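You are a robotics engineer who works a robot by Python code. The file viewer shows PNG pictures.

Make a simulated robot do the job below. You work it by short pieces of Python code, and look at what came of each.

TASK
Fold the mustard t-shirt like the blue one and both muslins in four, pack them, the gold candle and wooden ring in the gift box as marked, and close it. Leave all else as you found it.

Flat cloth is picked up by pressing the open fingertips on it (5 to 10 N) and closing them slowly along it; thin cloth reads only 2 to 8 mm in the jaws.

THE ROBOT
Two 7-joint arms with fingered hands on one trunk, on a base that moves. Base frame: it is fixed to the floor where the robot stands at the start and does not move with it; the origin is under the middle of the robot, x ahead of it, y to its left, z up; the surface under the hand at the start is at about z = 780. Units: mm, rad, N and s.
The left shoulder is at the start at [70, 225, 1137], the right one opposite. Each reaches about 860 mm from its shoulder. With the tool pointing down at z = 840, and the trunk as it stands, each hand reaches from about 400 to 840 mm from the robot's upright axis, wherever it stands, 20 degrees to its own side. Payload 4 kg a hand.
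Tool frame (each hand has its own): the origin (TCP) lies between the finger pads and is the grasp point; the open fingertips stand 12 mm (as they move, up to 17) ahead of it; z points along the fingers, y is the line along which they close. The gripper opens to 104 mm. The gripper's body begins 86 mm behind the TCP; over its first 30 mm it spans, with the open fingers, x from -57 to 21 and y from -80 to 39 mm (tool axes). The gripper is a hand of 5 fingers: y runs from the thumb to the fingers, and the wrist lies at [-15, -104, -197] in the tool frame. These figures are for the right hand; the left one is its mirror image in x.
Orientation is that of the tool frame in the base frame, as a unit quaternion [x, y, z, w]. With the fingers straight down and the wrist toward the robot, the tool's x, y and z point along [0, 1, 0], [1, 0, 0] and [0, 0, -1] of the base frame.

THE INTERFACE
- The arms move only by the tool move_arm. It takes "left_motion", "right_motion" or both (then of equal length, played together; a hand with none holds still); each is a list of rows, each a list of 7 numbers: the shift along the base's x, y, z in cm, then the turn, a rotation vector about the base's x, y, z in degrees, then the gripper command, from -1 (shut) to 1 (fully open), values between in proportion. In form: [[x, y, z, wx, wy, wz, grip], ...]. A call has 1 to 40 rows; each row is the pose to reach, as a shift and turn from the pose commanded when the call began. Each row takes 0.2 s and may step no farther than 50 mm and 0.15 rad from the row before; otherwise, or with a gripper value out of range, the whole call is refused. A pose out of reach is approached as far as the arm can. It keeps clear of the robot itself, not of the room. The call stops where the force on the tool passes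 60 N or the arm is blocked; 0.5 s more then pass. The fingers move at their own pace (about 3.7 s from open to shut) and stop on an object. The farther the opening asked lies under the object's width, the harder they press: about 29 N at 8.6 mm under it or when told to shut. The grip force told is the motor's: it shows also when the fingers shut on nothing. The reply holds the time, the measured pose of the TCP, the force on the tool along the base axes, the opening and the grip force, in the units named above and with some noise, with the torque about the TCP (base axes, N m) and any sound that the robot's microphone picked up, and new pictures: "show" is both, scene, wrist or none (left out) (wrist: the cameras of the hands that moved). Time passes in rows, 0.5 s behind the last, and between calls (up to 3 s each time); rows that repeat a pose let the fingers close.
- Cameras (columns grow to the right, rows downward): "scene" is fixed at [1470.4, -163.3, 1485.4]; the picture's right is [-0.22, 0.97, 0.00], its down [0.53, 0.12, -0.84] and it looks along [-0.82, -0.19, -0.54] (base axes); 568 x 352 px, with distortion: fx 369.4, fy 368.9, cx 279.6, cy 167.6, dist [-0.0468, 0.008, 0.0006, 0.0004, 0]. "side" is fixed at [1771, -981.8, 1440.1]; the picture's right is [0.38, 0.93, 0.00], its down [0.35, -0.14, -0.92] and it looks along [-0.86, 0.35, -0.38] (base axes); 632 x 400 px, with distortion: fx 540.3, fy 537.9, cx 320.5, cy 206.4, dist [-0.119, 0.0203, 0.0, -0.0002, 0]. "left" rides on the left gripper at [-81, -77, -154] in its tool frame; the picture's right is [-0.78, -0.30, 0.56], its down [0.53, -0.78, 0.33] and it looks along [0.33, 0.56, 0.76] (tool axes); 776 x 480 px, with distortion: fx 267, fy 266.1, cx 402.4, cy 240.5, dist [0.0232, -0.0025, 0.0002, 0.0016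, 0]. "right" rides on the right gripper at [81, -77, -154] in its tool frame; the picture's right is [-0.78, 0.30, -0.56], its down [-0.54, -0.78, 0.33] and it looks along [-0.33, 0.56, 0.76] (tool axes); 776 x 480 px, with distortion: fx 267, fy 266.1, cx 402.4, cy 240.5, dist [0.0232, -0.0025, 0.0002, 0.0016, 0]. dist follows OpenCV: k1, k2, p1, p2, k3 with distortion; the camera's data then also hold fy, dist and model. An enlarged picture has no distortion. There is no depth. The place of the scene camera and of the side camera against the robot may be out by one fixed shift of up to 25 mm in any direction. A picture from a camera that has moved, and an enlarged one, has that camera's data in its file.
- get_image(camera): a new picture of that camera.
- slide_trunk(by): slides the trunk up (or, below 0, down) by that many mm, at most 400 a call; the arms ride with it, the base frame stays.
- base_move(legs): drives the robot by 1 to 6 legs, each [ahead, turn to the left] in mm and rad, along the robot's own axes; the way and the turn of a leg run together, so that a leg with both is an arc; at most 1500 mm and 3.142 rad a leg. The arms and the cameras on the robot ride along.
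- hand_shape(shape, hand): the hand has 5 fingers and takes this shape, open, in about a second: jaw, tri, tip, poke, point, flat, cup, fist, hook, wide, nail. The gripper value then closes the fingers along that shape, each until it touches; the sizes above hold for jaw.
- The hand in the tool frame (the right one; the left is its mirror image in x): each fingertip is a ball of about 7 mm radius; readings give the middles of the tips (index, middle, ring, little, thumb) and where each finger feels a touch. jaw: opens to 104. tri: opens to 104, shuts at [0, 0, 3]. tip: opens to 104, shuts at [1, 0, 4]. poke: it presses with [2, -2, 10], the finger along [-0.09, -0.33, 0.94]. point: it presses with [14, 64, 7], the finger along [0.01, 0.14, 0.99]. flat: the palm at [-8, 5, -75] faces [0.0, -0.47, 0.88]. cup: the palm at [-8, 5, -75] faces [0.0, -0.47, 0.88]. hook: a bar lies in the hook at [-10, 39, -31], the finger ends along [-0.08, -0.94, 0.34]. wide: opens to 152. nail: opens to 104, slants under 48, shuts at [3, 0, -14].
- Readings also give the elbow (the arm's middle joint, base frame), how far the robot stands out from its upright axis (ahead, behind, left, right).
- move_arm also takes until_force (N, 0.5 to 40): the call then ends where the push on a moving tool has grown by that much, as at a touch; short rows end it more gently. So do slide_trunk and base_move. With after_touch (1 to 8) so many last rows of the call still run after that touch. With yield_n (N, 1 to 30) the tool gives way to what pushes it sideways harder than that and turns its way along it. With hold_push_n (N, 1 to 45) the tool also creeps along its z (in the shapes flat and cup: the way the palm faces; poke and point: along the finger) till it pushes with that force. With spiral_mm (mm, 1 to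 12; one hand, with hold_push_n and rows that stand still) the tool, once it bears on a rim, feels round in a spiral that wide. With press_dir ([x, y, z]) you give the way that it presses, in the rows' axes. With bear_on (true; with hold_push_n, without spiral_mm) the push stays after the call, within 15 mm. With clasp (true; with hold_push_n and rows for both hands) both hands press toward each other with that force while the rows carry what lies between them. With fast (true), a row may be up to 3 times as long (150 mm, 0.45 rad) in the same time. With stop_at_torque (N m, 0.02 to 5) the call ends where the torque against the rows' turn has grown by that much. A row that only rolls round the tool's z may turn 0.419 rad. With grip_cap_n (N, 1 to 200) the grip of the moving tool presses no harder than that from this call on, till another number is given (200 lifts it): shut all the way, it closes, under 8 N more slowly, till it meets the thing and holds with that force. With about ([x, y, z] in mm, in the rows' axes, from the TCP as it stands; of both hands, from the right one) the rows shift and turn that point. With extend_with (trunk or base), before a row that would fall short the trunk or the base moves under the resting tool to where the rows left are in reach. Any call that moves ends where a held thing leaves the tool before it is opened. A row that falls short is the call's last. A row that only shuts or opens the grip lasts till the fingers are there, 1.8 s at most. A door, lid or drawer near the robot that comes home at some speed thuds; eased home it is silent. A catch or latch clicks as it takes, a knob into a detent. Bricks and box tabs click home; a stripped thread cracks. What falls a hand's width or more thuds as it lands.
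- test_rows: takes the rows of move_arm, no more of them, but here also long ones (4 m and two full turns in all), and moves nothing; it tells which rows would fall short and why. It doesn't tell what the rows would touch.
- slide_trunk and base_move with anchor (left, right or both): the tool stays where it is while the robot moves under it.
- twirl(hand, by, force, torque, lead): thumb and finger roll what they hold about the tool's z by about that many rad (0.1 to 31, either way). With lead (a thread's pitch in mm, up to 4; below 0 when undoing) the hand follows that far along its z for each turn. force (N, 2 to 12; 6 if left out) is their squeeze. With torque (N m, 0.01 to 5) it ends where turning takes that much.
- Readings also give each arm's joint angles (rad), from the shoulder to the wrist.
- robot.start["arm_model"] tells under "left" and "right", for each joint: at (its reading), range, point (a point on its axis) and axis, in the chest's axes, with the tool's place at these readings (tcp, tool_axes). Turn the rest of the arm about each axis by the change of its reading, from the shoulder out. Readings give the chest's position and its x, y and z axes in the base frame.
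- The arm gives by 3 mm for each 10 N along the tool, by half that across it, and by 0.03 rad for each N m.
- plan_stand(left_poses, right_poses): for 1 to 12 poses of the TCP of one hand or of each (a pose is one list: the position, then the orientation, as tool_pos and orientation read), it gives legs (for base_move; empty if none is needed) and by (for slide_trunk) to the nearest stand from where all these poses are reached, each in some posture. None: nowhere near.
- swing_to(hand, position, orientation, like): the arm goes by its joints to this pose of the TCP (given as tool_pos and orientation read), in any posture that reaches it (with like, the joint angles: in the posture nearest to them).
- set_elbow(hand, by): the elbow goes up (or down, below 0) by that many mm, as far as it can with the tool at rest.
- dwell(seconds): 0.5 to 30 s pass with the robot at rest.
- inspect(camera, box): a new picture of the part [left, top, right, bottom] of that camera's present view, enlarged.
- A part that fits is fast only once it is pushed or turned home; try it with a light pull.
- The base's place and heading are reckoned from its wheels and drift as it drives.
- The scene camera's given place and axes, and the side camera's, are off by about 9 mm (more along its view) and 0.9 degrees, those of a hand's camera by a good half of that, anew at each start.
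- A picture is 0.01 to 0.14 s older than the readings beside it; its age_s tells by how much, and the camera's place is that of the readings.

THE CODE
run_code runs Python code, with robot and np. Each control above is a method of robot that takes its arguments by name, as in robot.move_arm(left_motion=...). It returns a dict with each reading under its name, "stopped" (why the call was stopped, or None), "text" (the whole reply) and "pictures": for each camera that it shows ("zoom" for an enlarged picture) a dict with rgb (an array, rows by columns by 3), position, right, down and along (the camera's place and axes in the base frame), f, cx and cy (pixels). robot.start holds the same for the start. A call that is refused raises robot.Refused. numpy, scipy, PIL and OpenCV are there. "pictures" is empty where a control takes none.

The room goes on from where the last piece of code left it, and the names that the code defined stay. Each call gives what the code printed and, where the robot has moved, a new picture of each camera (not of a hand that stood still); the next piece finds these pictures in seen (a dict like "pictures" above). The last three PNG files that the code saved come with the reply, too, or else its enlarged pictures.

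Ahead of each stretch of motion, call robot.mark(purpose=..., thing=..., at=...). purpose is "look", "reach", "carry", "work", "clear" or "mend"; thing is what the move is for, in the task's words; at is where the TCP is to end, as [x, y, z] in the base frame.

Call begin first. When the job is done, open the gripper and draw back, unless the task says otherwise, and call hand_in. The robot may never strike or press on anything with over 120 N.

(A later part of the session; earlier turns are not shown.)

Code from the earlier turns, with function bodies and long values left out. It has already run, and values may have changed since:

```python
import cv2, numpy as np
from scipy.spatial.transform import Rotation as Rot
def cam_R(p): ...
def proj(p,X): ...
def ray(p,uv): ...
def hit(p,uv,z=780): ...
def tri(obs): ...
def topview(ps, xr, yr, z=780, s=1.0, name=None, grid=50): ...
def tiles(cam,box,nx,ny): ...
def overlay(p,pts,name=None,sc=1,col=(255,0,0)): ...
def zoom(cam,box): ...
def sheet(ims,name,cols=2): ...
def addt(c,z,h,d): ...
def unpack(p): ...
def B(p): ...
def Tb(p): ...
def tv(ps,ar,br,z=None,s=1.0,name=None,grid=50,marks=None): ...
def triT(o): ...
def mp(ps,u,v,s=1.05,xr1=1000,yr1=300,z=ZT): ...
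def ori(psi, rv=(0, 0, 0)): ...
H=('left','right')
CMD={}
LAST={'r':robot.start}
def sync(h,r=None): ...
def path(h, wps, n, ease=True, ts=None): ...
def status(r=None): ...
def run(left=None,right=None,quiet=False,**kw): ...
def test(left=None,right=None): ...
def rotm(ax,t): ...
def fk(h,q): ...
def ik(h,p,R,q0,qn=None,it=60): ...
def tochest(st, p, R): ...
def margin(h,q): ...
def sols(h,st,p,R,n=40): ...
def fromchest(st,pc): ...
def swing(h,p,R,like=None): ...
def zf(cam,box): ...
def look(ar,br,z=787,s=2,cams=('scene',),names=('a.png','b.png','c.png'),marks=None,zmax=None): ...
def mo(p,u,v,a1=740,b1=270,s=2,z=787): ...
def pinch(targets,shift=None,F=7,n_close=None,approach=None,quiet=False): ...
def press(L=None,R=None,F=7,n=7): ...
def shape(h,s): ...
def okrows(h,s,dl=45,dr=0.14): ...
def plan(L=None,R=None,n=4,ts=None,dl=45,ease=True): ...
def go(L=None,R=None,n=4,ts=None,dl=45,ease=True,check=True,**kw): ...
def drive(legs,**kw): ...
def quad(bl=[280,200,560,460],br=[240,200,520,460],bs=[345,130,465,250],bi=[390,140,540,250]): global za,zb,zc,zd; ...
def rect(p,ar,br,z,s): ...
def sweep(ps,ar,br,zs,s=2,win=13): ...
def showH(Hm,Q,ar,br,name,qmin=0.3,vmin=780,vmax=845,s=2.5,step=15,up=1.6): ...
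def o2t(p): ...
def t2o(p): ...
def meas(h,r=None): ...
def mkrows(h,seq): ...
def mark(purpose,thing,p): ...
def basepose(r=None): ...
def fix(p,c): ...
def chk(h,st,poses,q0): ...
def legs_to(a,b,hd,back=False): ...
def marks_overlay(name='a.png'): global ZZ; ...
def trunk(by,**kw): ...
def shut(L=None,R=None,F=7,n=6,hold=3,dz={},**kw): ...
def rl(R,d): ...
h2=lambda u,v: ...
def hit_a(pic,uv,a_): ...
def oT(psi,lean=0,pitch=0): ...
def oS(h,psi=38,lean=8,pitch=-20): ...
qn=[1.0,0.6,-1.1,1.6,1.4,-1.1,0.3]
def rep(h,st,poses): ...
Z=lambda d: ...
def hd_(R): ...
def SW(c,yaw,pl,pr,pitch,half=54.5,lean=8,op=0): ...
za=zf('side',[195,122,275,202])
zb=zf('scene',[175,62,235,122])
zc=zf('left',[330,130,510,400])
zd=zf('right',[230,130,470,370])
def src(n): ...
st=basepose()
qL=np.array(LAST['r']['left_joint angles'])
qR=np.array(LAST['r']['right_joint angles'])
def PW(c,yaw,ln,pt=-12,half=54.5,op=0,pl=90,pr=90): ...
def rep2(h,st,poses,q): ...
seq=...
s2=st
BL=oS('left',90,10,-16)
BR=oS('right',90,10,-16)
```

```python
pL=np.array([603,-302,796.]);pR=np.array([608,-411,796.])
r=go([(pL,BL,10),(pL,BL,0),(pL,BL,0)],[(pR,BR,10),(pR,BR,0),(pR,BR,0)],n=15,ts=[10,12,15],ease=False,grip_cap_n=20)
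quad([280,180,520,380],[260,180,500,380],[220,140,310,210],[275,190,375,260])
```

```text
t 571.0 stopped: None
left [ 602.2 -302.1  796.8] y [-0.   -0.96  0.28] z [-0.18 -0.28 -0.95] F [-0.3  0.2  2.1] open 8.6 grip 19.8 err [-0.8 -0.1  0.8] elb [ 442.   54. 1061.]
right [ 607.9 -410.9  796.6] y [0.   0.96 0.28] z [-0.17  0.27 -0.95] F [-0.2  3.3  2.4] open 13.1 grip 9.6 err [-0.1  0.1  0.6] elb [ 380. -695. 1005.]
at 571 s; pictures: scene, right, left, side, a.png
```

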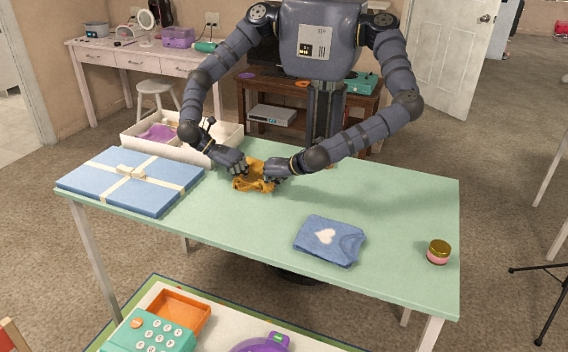

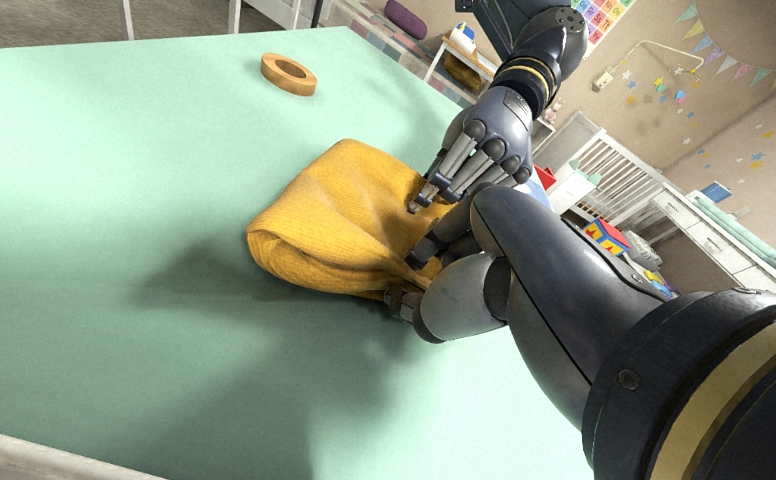

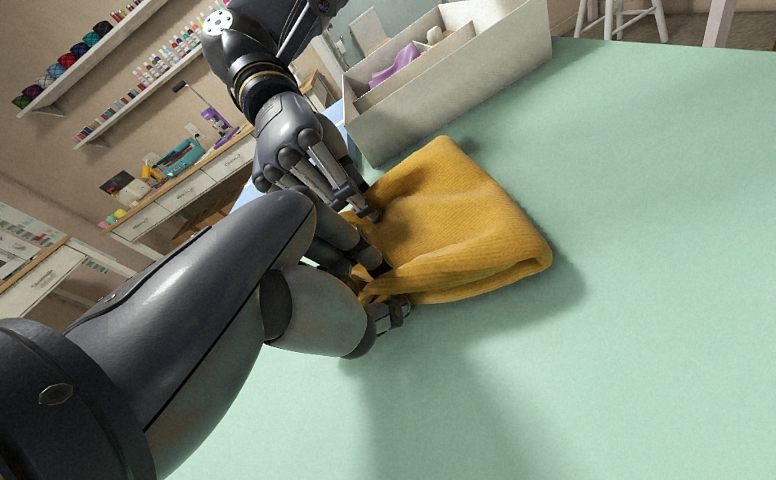

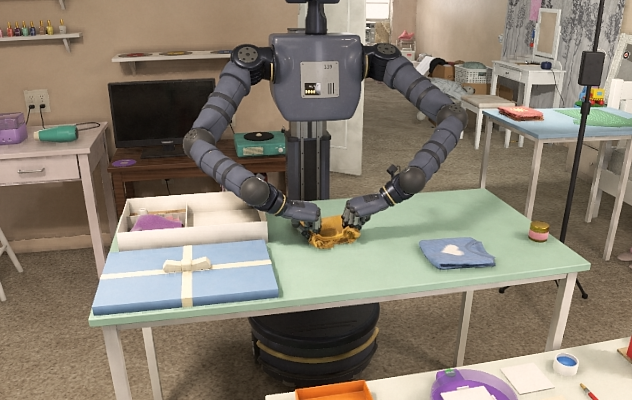

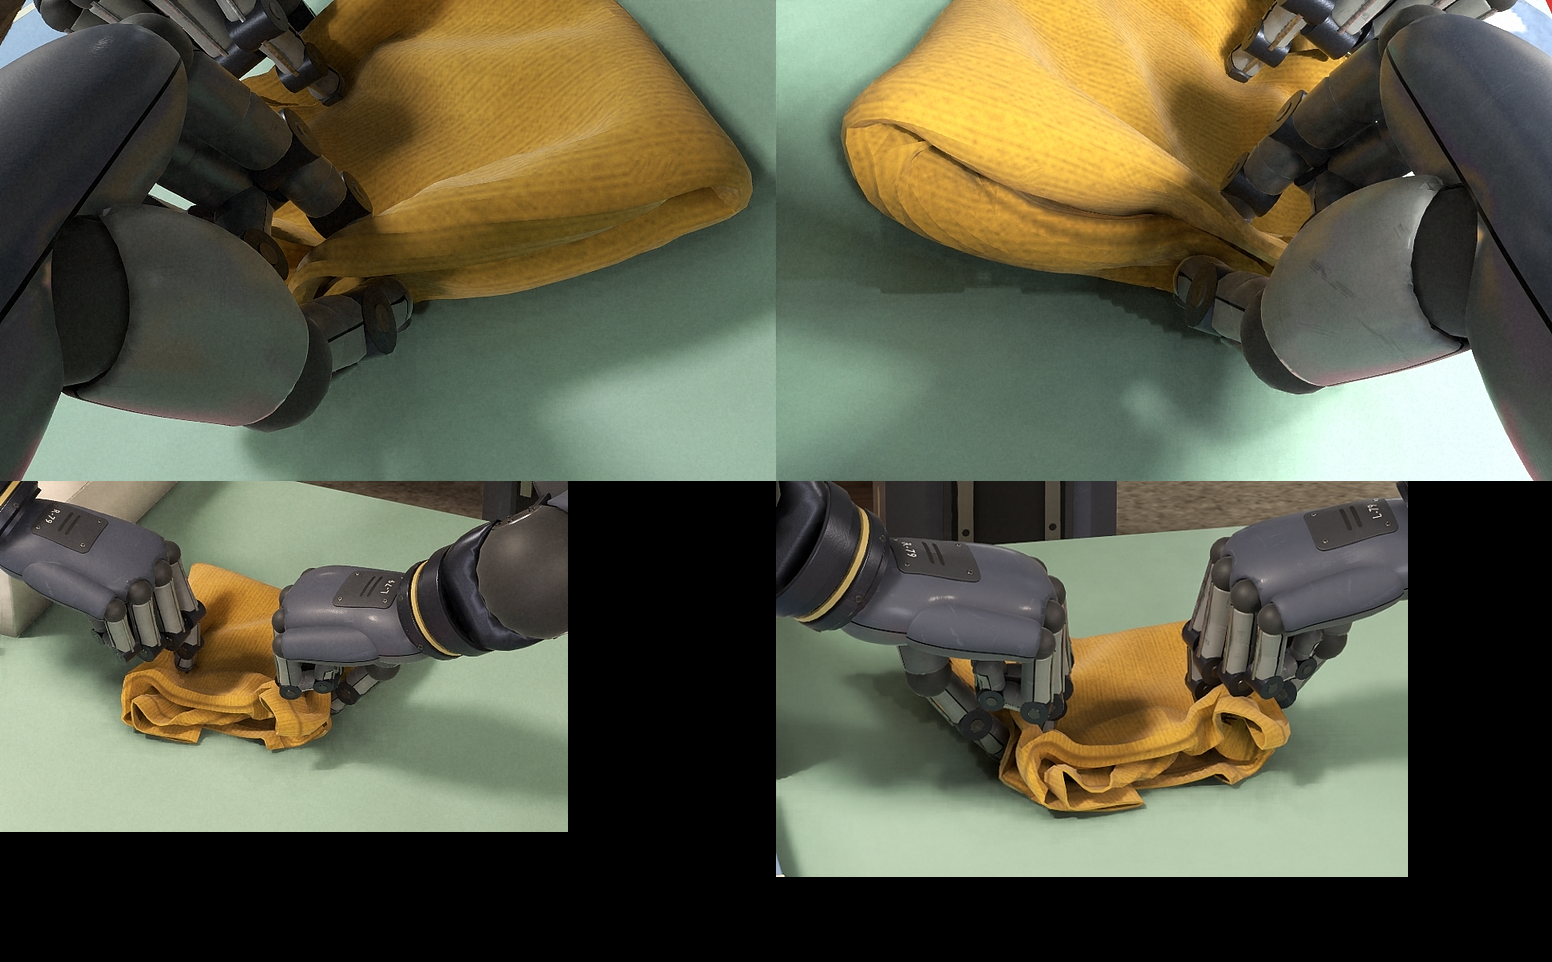

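```python
mark('carry','mustard t-shirt',(560,-411,885))
aL=[((602,-302,812),oS('left',90,6,-15),0),((590,-302,848),oS('left',90,-10,-13),0),((562,-302,885),oS('left',90,-35,-12),0)]
aR=[((607,-411,812),oS('right',90,6,-15),0),((594,-411,848),oS('right',90,-10,-13),0),((564,-411,885),oS('right',90,-35,-12),0)]
r=go(aL,aR,n=11)
quad([280,140,560,400],[220,140,500,400],[220,125,310,205],[275,180,375,260])
```

```text
t 573.7 stopped: None
left [ 561.8 -302.2  885. ] y [-0.   -0.98  0.21] z [ 0.57 -0.17 -0.8 ] F [ 1.7  0.2 -0.2] open 3.0 grip 9.5 err [-0.2 -0.2  0. ] elb [ 390.  135. 1074.]
right [ 564.3 -410.9  885.9] y [-0.    0.98  0.21] z [ 0.57  0.17 -0.8 ] F [1.6 1.4 0. ] open 13.0 grip 8.6 err [0.3 0.1 0.9] elb [ 276. -796. 1033.]
at 574 s; pictures: scene, right, left, side, a.png
```

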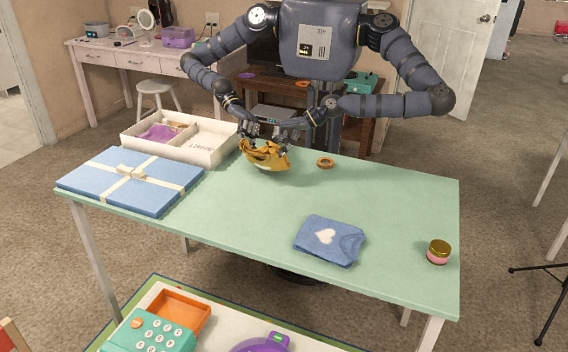

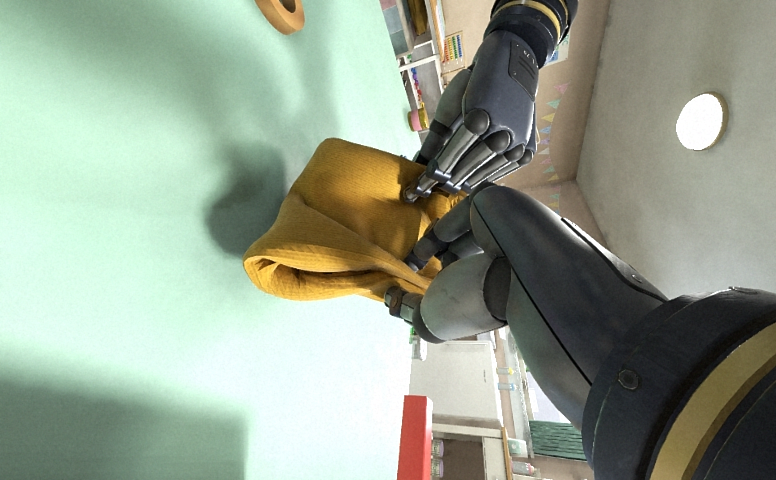

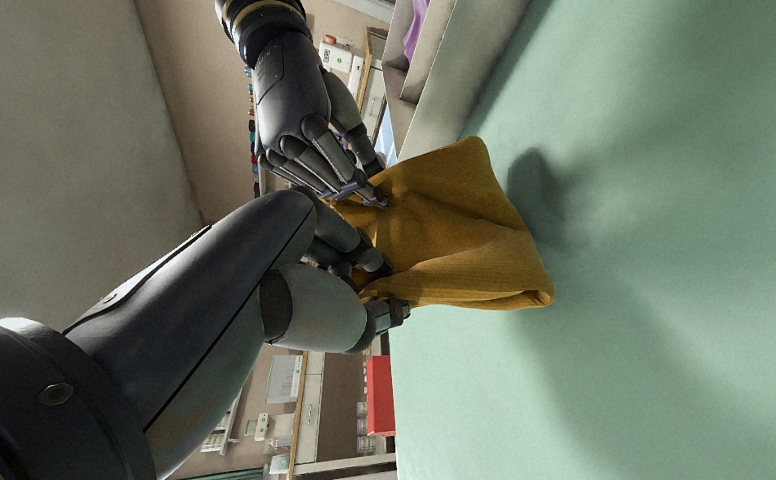

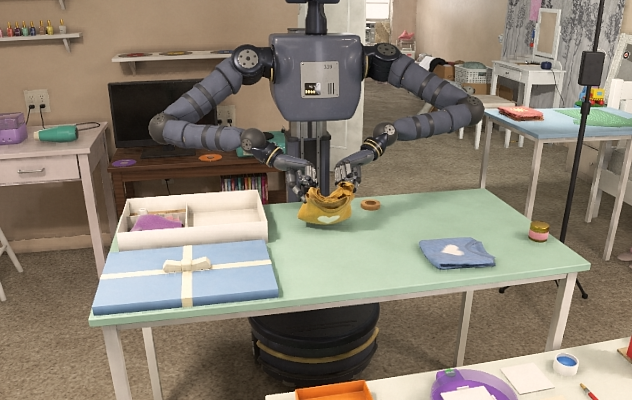

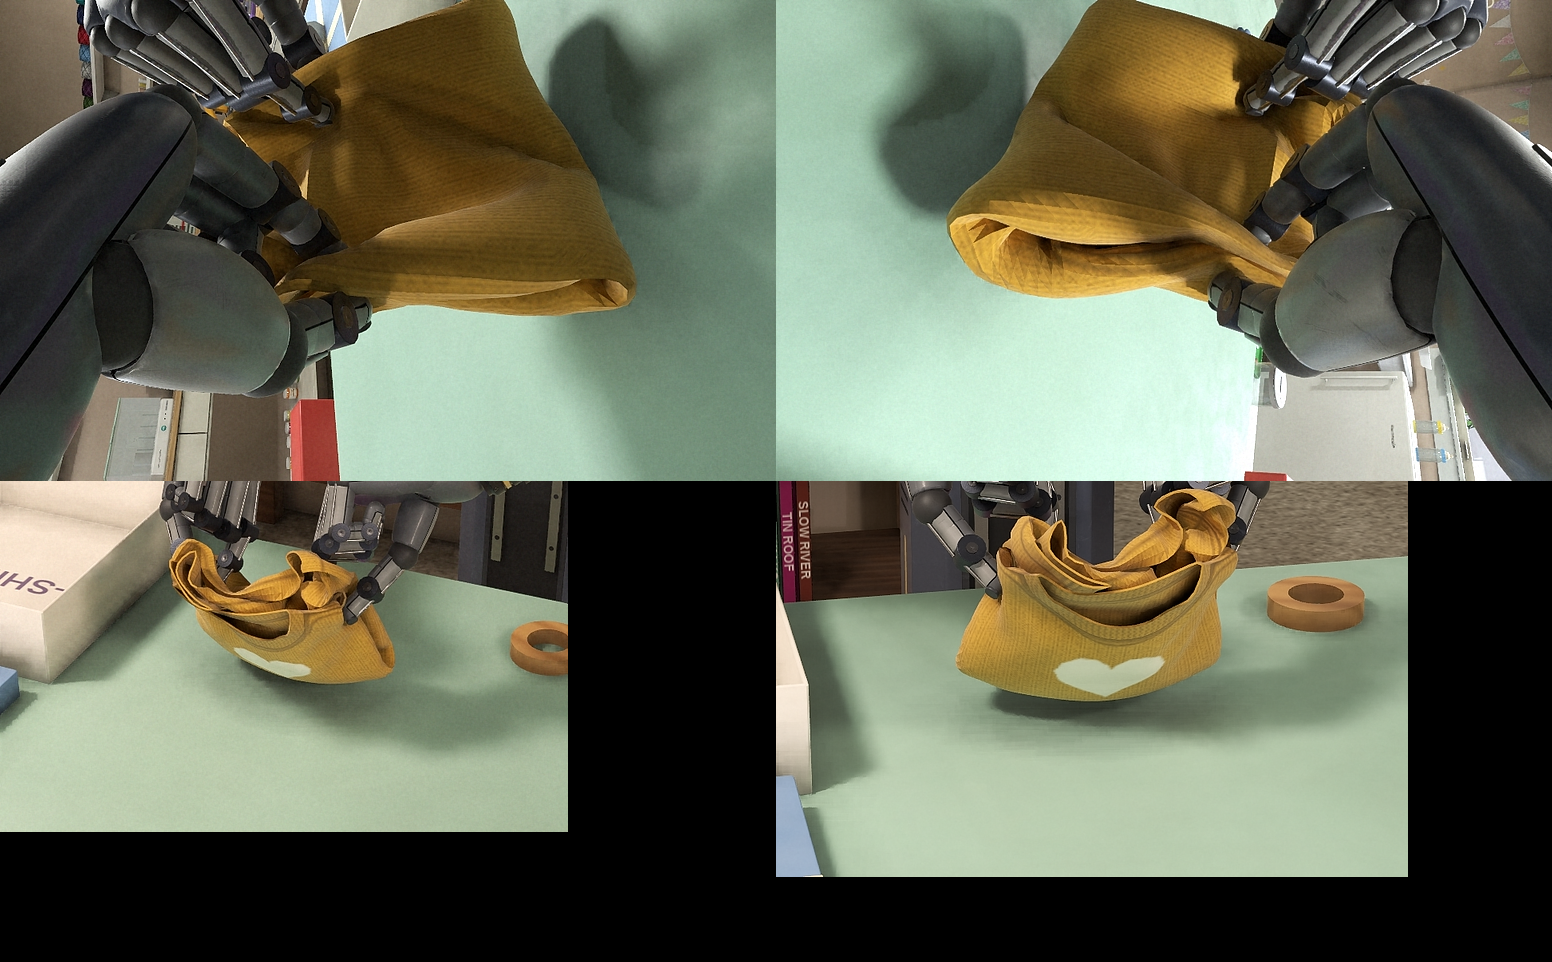

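```python
for h in H: CMD[h][2]=0
def clear_pts(h,p,R):
    s=1 if h=='right' else -1
    return {k:np.round(p+R.apply([s*v[0],v[1],v[2]])) for k,v in dict(cam=(85,-84,-163),palm=(24,-20,-100),thb=(5,-80,-100),wrist=(-15,-104,-197)).items()}
W1=[PW((585,-385,945),0,-48,-9),PW((640,-500,985),0,-57,-6),PW((672,-615,972),0,-60,-4),PW((662,-630,930),0,-60,-4)]
W2=[PW((600,-630,920),0,-60,-4),PW((545,-630,900),0,-59,-4),PW((515,-630,882),0,-58,-4),PW((492,-630,862),0,-60,-4)]
a=plan([w[0] for w in W1+W2],[w[1] for w in W1+W2],n=26);t=test(**a)
for w in W2: print(w[1][0],clear_pts('right',w[1][0],w[1][1]),clear_pts('left',w[0][0],w[0][1])['cam'])
```

```text
every row is in reach
left fingertips at the last pose, as now bent (base frame): [[390.0, -660.0, 860.0], [343.0, -637.0, 898.0], [347.0, -634.0, 916.0], [349.0, -632.0, 928.0], [393.0, -641.0, 860.0]]
right fingertips at the last pose, as now bent (base frame): [[375.0, -746.0, 861.0], [324.0, -753.0, 899.0], [326.0, -757.0, 917.0], [328.0, -760.0, 929.0], [371.0, -765.0, 860.0]]
[ 600.  -684.5  920. ] {'cam': array([ 416., -769.,  922.]), 'palm': array([ 501., -706.,  948.]), 'thb': array([ 511., -767.,  960.]), 'wrist': array([ 437., -796., 1024.])} [ 416. -491.  922.]
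[ 545.  -684.5  900. ] {'cam': array([ 362., -769.,  905.]), 'palm': array([ 447., -707.,  929.]), 'thb': array([ 457., -768.,  942.]), 'wrist': array([ 384., -796., 1007.])} [ 362. -491.  905.]
[ 515.  -684.5  882. ] {'cam': array([ 332., -769.,  890.]), 'palm': array([ 417., -707.,  913.]), 'thb': array([ 428., -768.,  925.]), 'wrist': array([ 356., -796.,  992.])} [ 332. -491.  890.]
[ 492.  -684.5  862. ] {'cam': array([ 308., -769.,  864.]), 'palm': array([ 393., -706.,  890.]), 'thb': array([ 403., -767.,  902.]), 'wrist': array([ 329., -796.,  966.])} [ 308. -491.  864.]
at 574 s; pictures: scene, side
```

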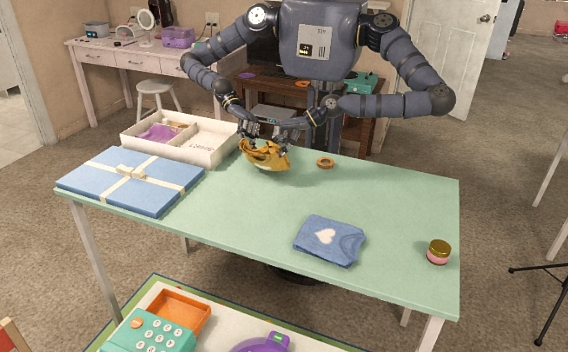

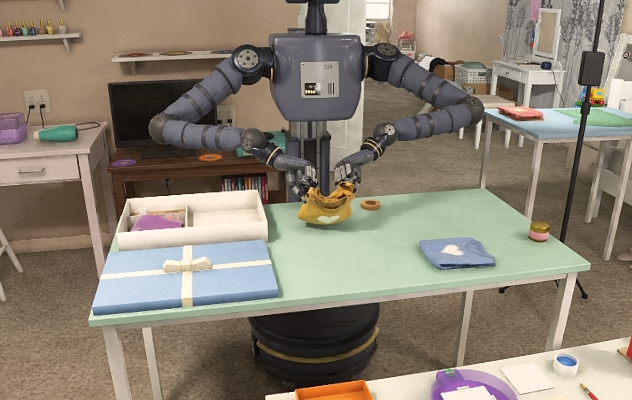

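```python
mark('carry','mustard t-shirt',(662,-684,930))
r=go([w[0] for w in W1],[w[1] for w in W1],n=17)
quad([280,140,600,400],[180,140,500,400],[120,100,230,200],[150,170,280,270])
```

```text
t 577.9 stopped: None
left [ 661.3 -575.9  930.1] y [ 0.   -1.    0.07] z [ 0.87 -0.03 -0.5 ] F [ 1.7  1.3 -1. ] open 0.3 grip 8.7 err [-0.7 -0.4  0.1] elb [ 460. -157. 1050.]
right [ 661.7 -683.9  930.3] y [-0.    1.    0.07] z [ 0.87  0.03 -0.5 ] F [-0.6  2.3  0.7] open 13.0 grip 9.0 err [-0.3  0.6  0.3] elb [ 199. -846. 1101.]
at 578 s; pictures: scene, right, left, side, a.png
```

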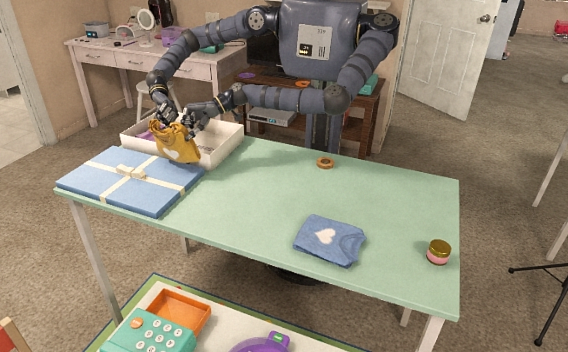

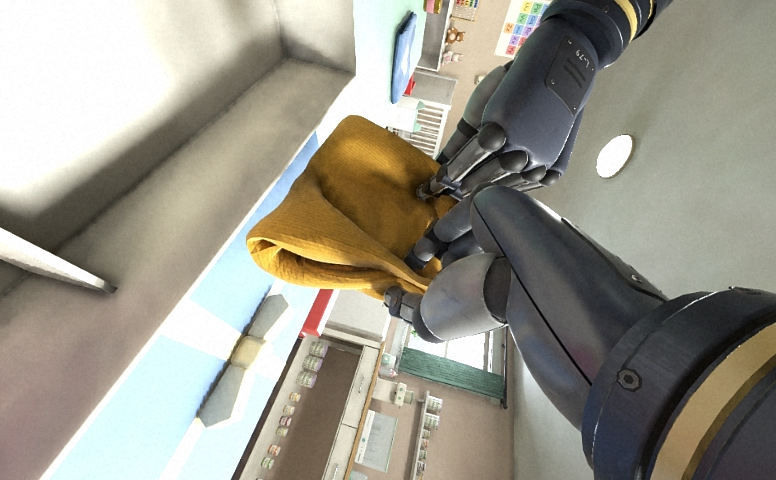

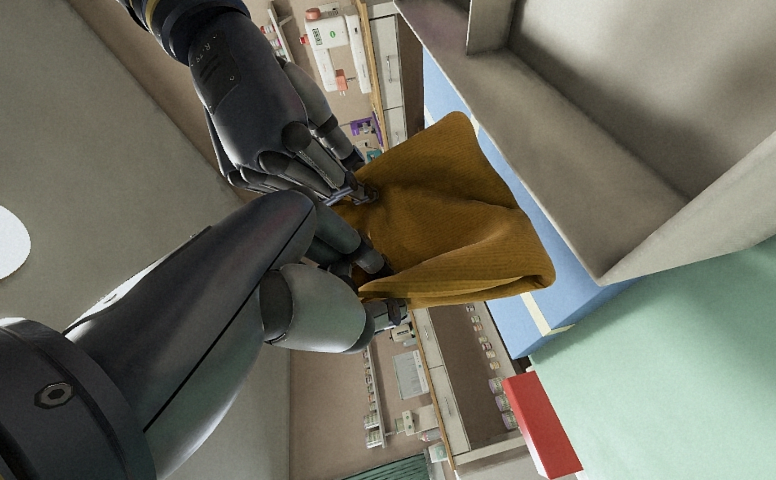

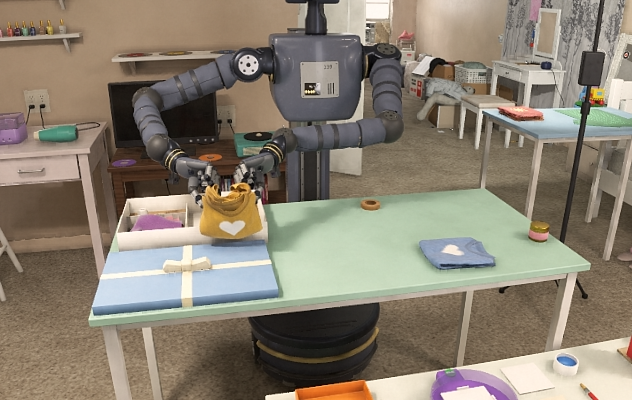

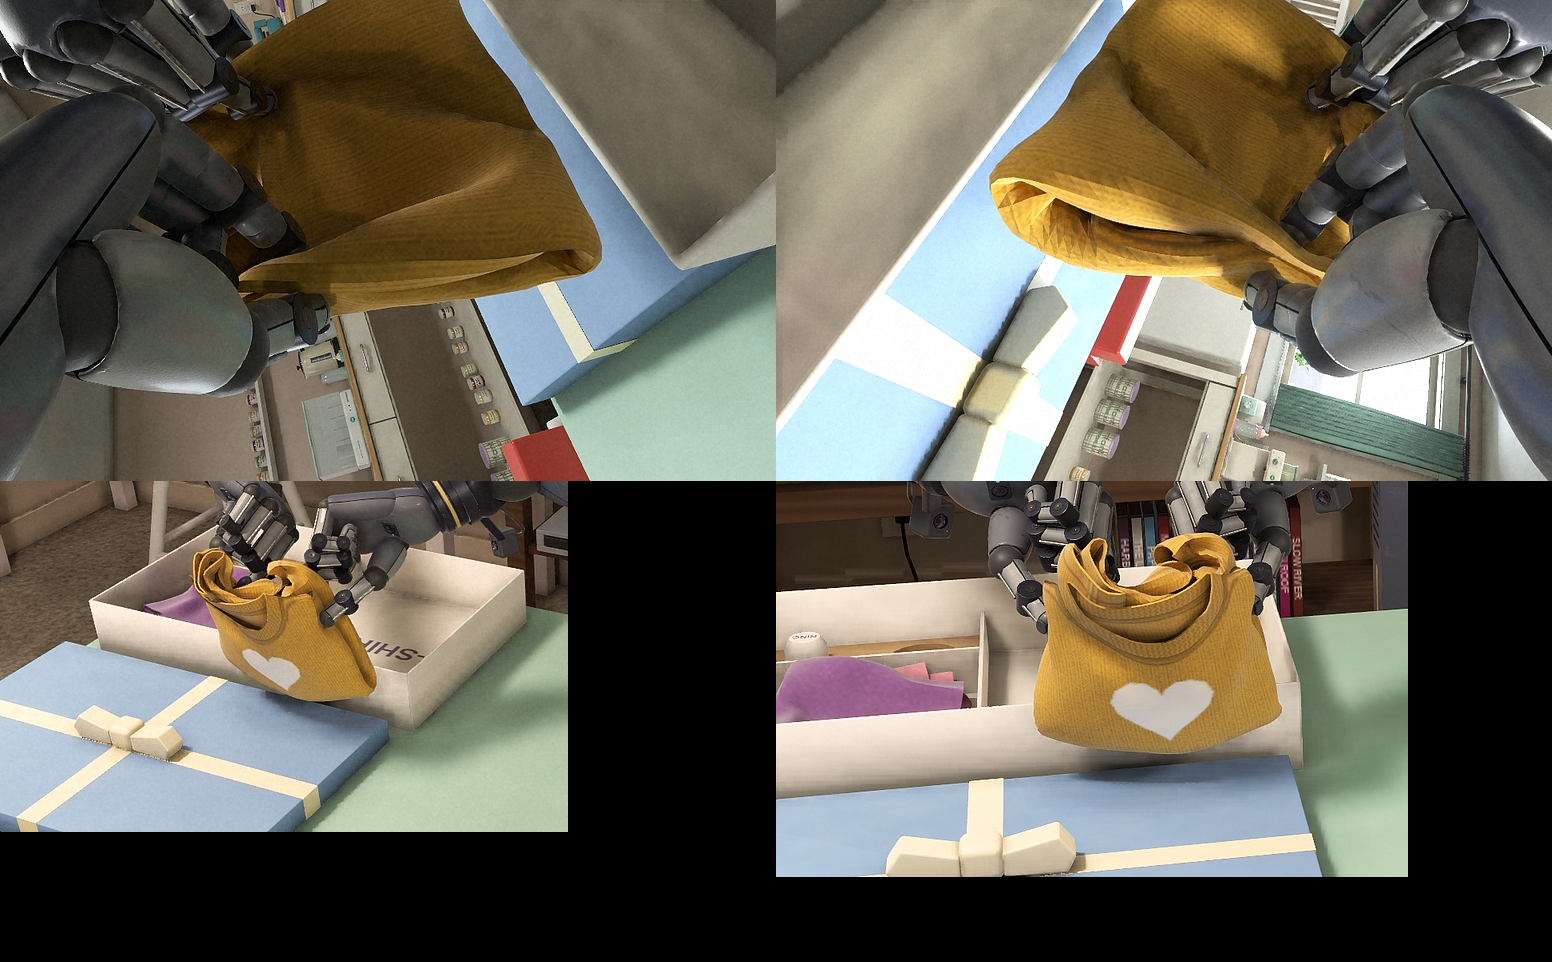

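```python
print('spine L',triT([(za,(600,262)),(zc,(377,685-481)),(zd,(1281-776,712-481))]))
print('spine R',triT([(zb,(992-776,185)),(zd,(1035-776,722-481))]))
print('heart tip',triT([(zc,(288,689-481)),(zd,(1171-776,741-481))]))
print('neck R',triT([(zc,(192,578-481)),(zd,(1062-776,573-481))]),'neck L',triT([(zc,(274,598-481)),(zd,(1216-776,573-481))]))
print('box corner',triT([(za,(683,268)),(zc,(414,673-481))]))
```

```text
spine L (array([ 629.3, -544.2,  844.5]), [array([7.6, 3.3]), array([-1.4,  2.7]), array([-2. , -5.5])])
spine R (array([ 618.7, -702.8,  843.7]), [array([-1.6,  1.5]), array([ 0.8, -0.4])])
heart tip (array([ 664.3, -618.4,  843.7]), [array([0.1, 1.1]), array([-0.6, -1.5])])
neck R (array([ 696.4, -676.8,  970.1]), [array([-0.9, -5.4]), array([2.7, 7.4])]) neck L (array([ 701.2, -586. ,  967.9]), [array([-0.3, -2.1]), array([1. , 2.8])])
box corner (array([ 594.9, -526.1,  848.5]), [array([20.1,  9.4]), array([-3.3, -2.1])])
at 578 s; pictures: none, as the robot has not moved
```

```python
mark('carry','mustard t-shirt',(520,-696,881))
W2=[PW((652,-640,914),0,-61,-4),PW((600,-642,909),0,-62,-4),PW((552,-642,898),0,-61,-4),PW((520,-642,881),0,-59,-4)]
r=go([w[0] for w in W2],[w[1] for w in W2],n=13)
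quad([280,140,600,400],[180,140,500,400],[120,90,230,190],[150,160,280,260])
```

```text
t 581.4 stopped: None
left [ 519.4 -588.1  880.7] y [-0.   -1.    0.06] z [ 0.85 -0.03 -0.52] F [ 1.8  1.8 -2.1] open 0.5 grip 8.8 err [-0.6 -0.6 -0.3] elb [ 393. -168.  968.]
right [ 520.1 -696.3  881.3] y [-0.    1.    0.07] z [ 0.86  0.03 -0.51] F [1.1 2.8 2.5] open 13.0 grip 9.1 err [0.1 0.2 0.3] elb [  55. -807. 1057.]
at 582 s; pictures: scene, right, left, side, a.png
```

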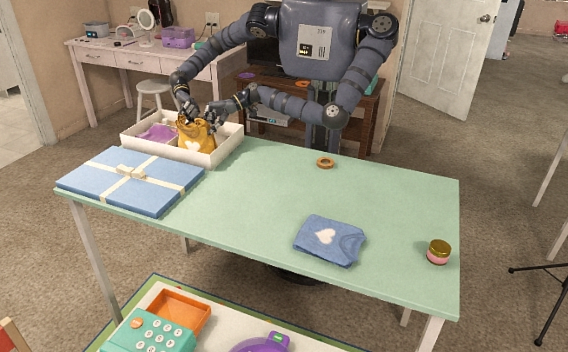

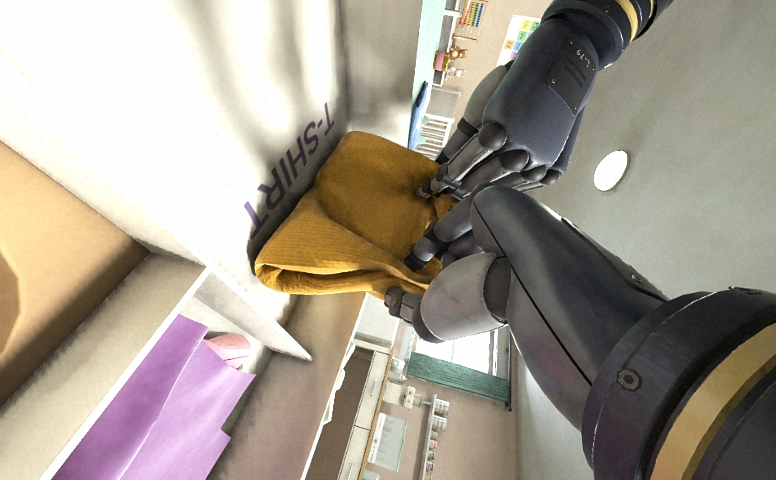

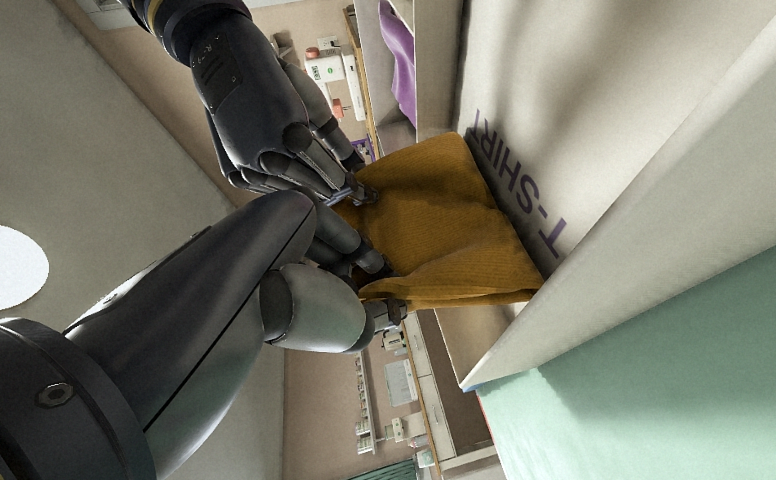

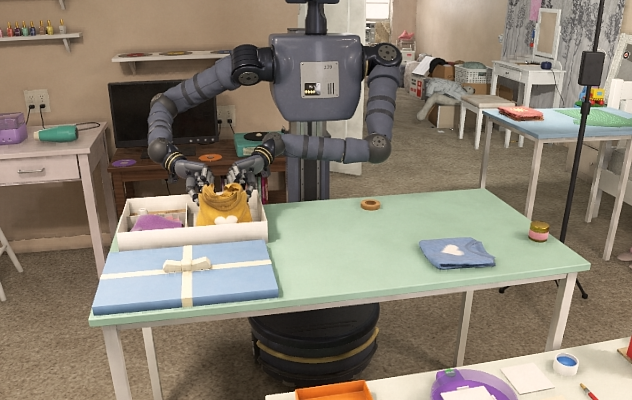

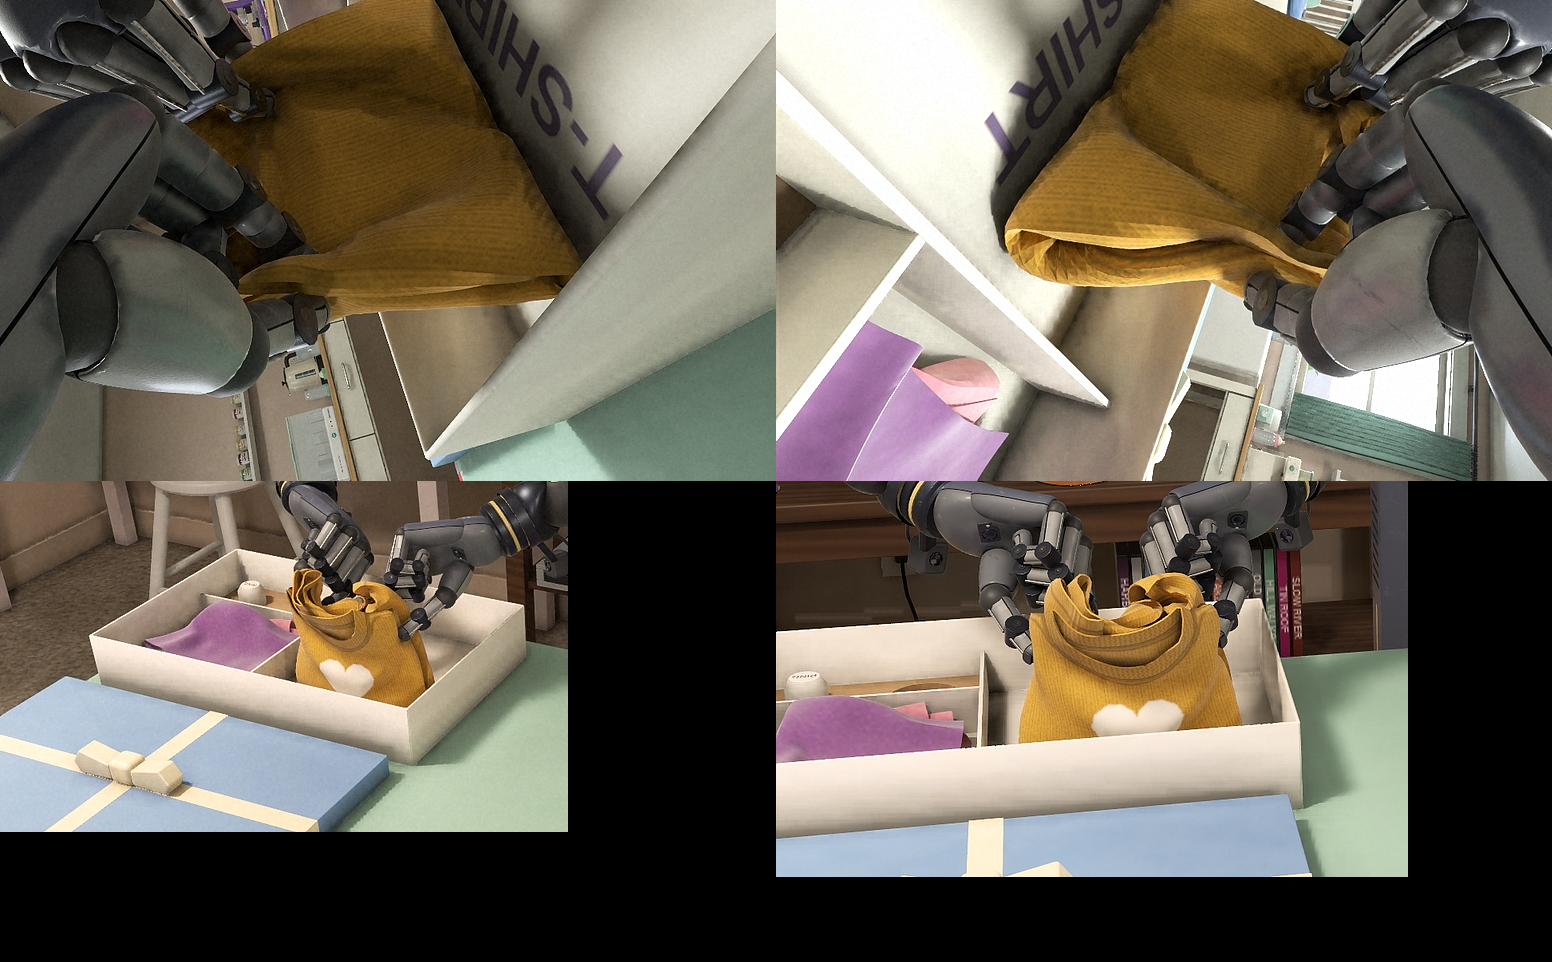

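```python
print('spine R',triT([(za,(432,-4)),(zb,(1006-776,238))]),[np.round(Tb(hit(zb,(1006-776,238),z))) for z in (788,795,802)])
print('spine L',[np.round(Tb(hit(za,(580,268),z))) for z in (788,795,802)])
print('spine mid',[np.round(Tb(hit(za,(505,130),z))) for z in (788,795,802)])
print('heart notch',triT([(zc,(347,666-481)),(zd,(1137-776,708-481))]))
print('neck L',triT([(zc,(356,612-481)),(zd,(1192-776,606-481))]))
print('box far-left',triT([(zc,(408,708-481)),(zd,(1298-776,722-481))]),'near-left',triT([(zc,(524,604-481)),(zd,(1272-776,593-481))]), 'far right',np.round(Tb(hit(zc,(90,636-481),848))),'near right',np.round(Tb(hit(zc,(233,550-481),848))))
```

```text
spine R (array([ 507.7, -717. ,  786.2]), [array([-3.6,  2.6]), array([-5.9, -2.8])]) [array([[ 509., -717.,  788.]]), array([[ 497., -721.,  795.]]), array([[ 486., -725.,  802.]])]
spine L [array([[ 512., -566.,  788.]]), array([[ 500., -562.,  795.]]), array([[ 488., -558.,  802.]])]
spine mid [array([[ 507., -627.,  788.]]), array([[ 496., -618.,  795.]]), array([[ 484., -610.,  802.]])]
heart notch (array([ 543.5, -632.9,  843.3]), [array([-0. , -0.3]), array([0.1, 0.4])])
neck L (array([ 571.8, -592.8,  926.1]), [array([-0.1, -0.6]), array([0.3, 0.8])])
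box far-left (array([ 597.9, -527.5,  847.2]), [array([0. , 0.3]), array([-0.1, -0.4])]) near-left (array([ 368.2, -518.5,  856.7]), [array([-0. , -0.1]), array([0. , 0.1])]) far right [[ 602. -911.  848.]] near right [[ 361. -913.  848.]]
at 582 s; pictures: none, as the robot has not moved
```

```python
mark('carry','mustard t-shirt',(497,-695,856))
W3=[PW((535,-641,891),0,-59,-4),PW((578,-640,888),0,-59,-4),PW((586,-640,873),0,-58,-4),PW((555,-640,873),0,-58,-4),PW((520,-640,868),0,-58,-4),PW((497,-640,856),0,-62,-4)]
r=go([w[0] for w in W3],[w[1] for w in W3],n=18,ts=[2,5,7.5,11,15,18])
quad([280,140,600,400],[180,140,500,400],[120,90,230,190],[150,160,280,260])
```

```text
t 585.6 stopped: None
left [ 496.3 -585.8  855.9] y [-0.01 -1.    0.07] z [ 0.88 -0.04 -0.47] F [ 2.5  1.9 -0.3] open 0.5 grip 8.9 err [-0.7 -0.3 -0.1] elb [ 363. -165.  941.]
right [ 496.3 -693.7  856.6] y [0.   1.   0.07] z [ 0.88  0.03 -0.47] F [0.7 1.9 1.9] open 13.0 grip 9.2 err [-0.7  0.8  0.6] elb [  29. -776. 1028.]
at 586 s; pictures: scene, right, left, side, a.png
```

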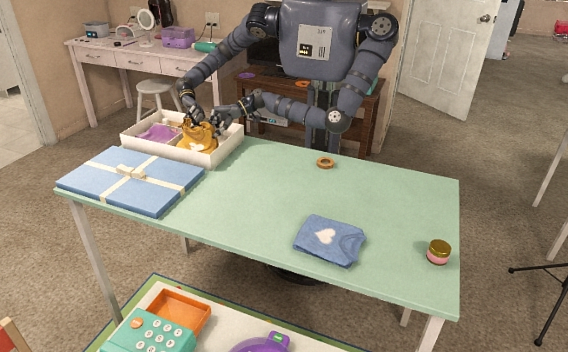

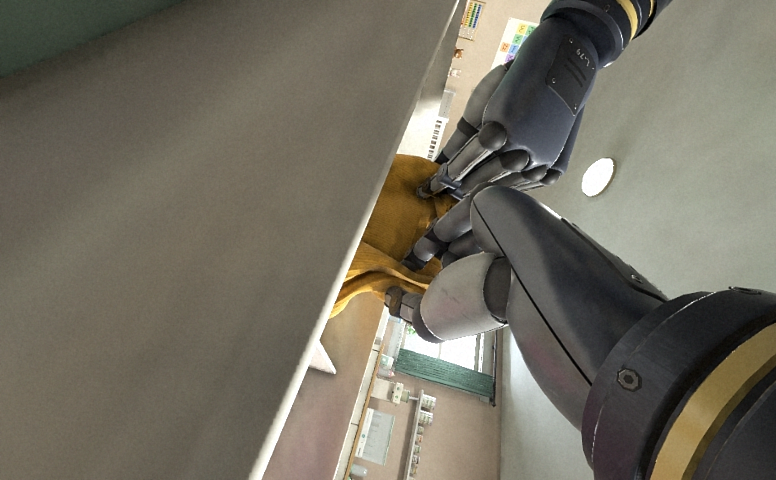

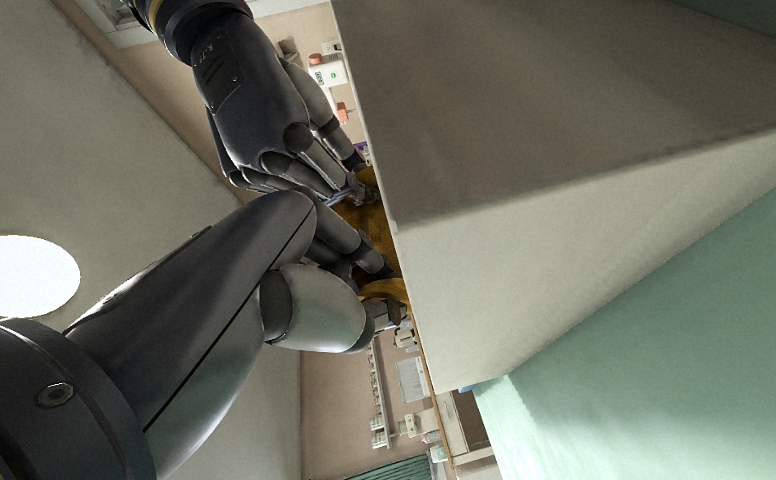

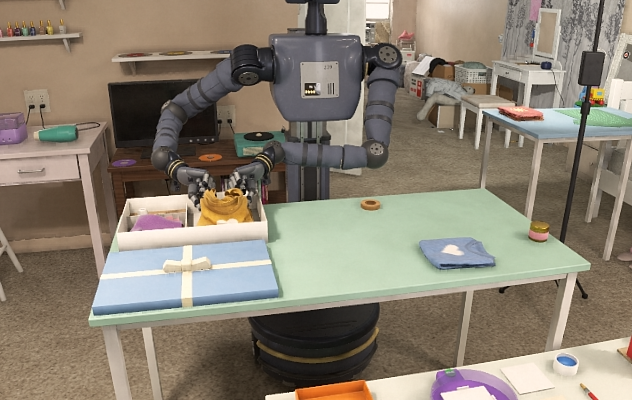

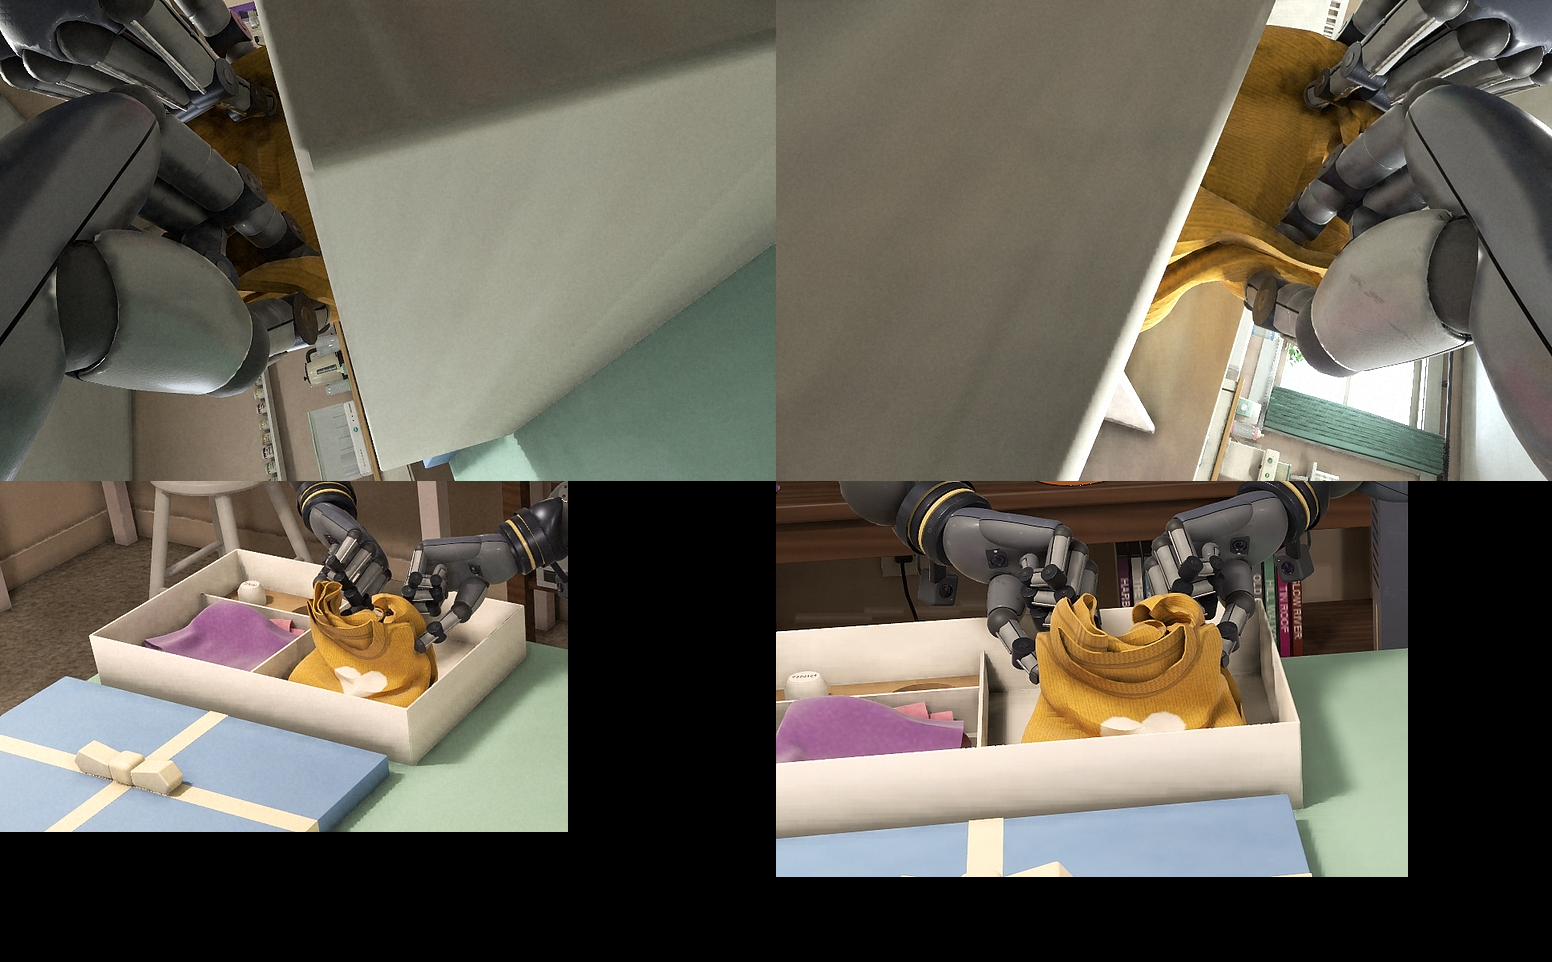

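```python
W4=[PW((480,-642,848),0,-64,-3),PW((466,-643,843),0,-65,-2)]
W5=[PW((456,-643,844),0,-65,-2,half=55,op=14),PW((438,-643,848),0,-65,-3,half=57,op=28),PW((405,-643,858),0,-63,-4,half=60,op=30),PW((385,-643,874),0,-58,-5,half=64,op=30),PW((395,-643,915),0,-45,-6,half=70,op=30)]
a=plan([w[0] for w in W4+W5],[w[1] for w in W4+W5],n=18,ts=[2,4,6,9,12,14.5,18],ease=False);t=test(**a)
for w in W4+W5: print(np.round(w[0][0]),clear_pts('left',w[0][0],w[0][1]))
```

```text
left hand would fall short: row 3, 4, 5, 6, 7, 8, 9, 10, 11, 12, 13, 14, 15, 16, 17, 18 (row 3: the arm would meet the robot's body; short by 6.0 mm and 0.017 rad; the last pose is in reach with the trunk moved by 100.0 mm; with extend_with the robot looks for a place from which the rows are in reach)
left fingertips at the last pose, as now bent (base frame): [[295.0, -641.0, 911.0], [259.0, -618.0, 962.0], [267.0, -615.0, 978.0], [273.0, -614.0, 989.0], [299.0, -624.0, 914.0]]
right fingertips at the last pose, as now bent (base frame): [[274.0, -757.0, 914.0], [234.0, -769.0, 963.0], [241.0, -774.0, 979.0], [246.0, -778.0, 990.0], [270.0, -777.0, 913.0]]
[ 480. -588.  848.] {'cam': array([ 296., -504.,  839.]), 'palm': array([ 380., -566.,  869.]), 'thb': array([ 388., -506.,  883.]), 'wrist': array([ 310., -478.,  942.])}
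[ 466. -588.  843.] {'cam': array([ 282., -505.,  832.]), 'palm': array([ 365., -568.,  863.]), 'thb': array([ 373., -507.,  878.]), 'wrist': array([ 294., -481.,  936.])}
[ 456. -588.  844.] {'cam': array([ 272., -504.,  833.]), 'palm': array([ 355., -567.,  864.]), 'thb': array([ 363., -507.,  879.]), 'wrist': array([ 284., -481.,  937.])}
[ 438. -586.  848.] {'cam': array([ 254., -503.,  835.]), 'palm': array([ 337., -565.,  867.]), 'thb': array([ 345., -504.,  881.]), 'wrist': array([ 266., -477.,  939.])}
[ 405. -583.  858.] {'cam': array([ 221., -499.,  850.]), 'palm': array([ 305., -561.,  881.]), 'thb': array([ 314., -500.,  893.]), 'wrist': array([ 236., -472.,  953.])}
[ 385. -579.  874.] {'cam': array([ 202., -494.,  881.]), 'palm': array([ 287., -556.,  905.]), 'thb': array([ 298., -495.,  916.]), 'wrist': array([ 226., -465.,  982.])}
[ 395. -573.  915.] {'cam': array([ 220., -484.,  961.]), 'palm': array([ 307., -547.,  966.]), 'thb': array([ 321., -486.,  973.]), 'wrist': array([ 266., -454., 1053.])}
at 586 s; pictures: scene, side
```

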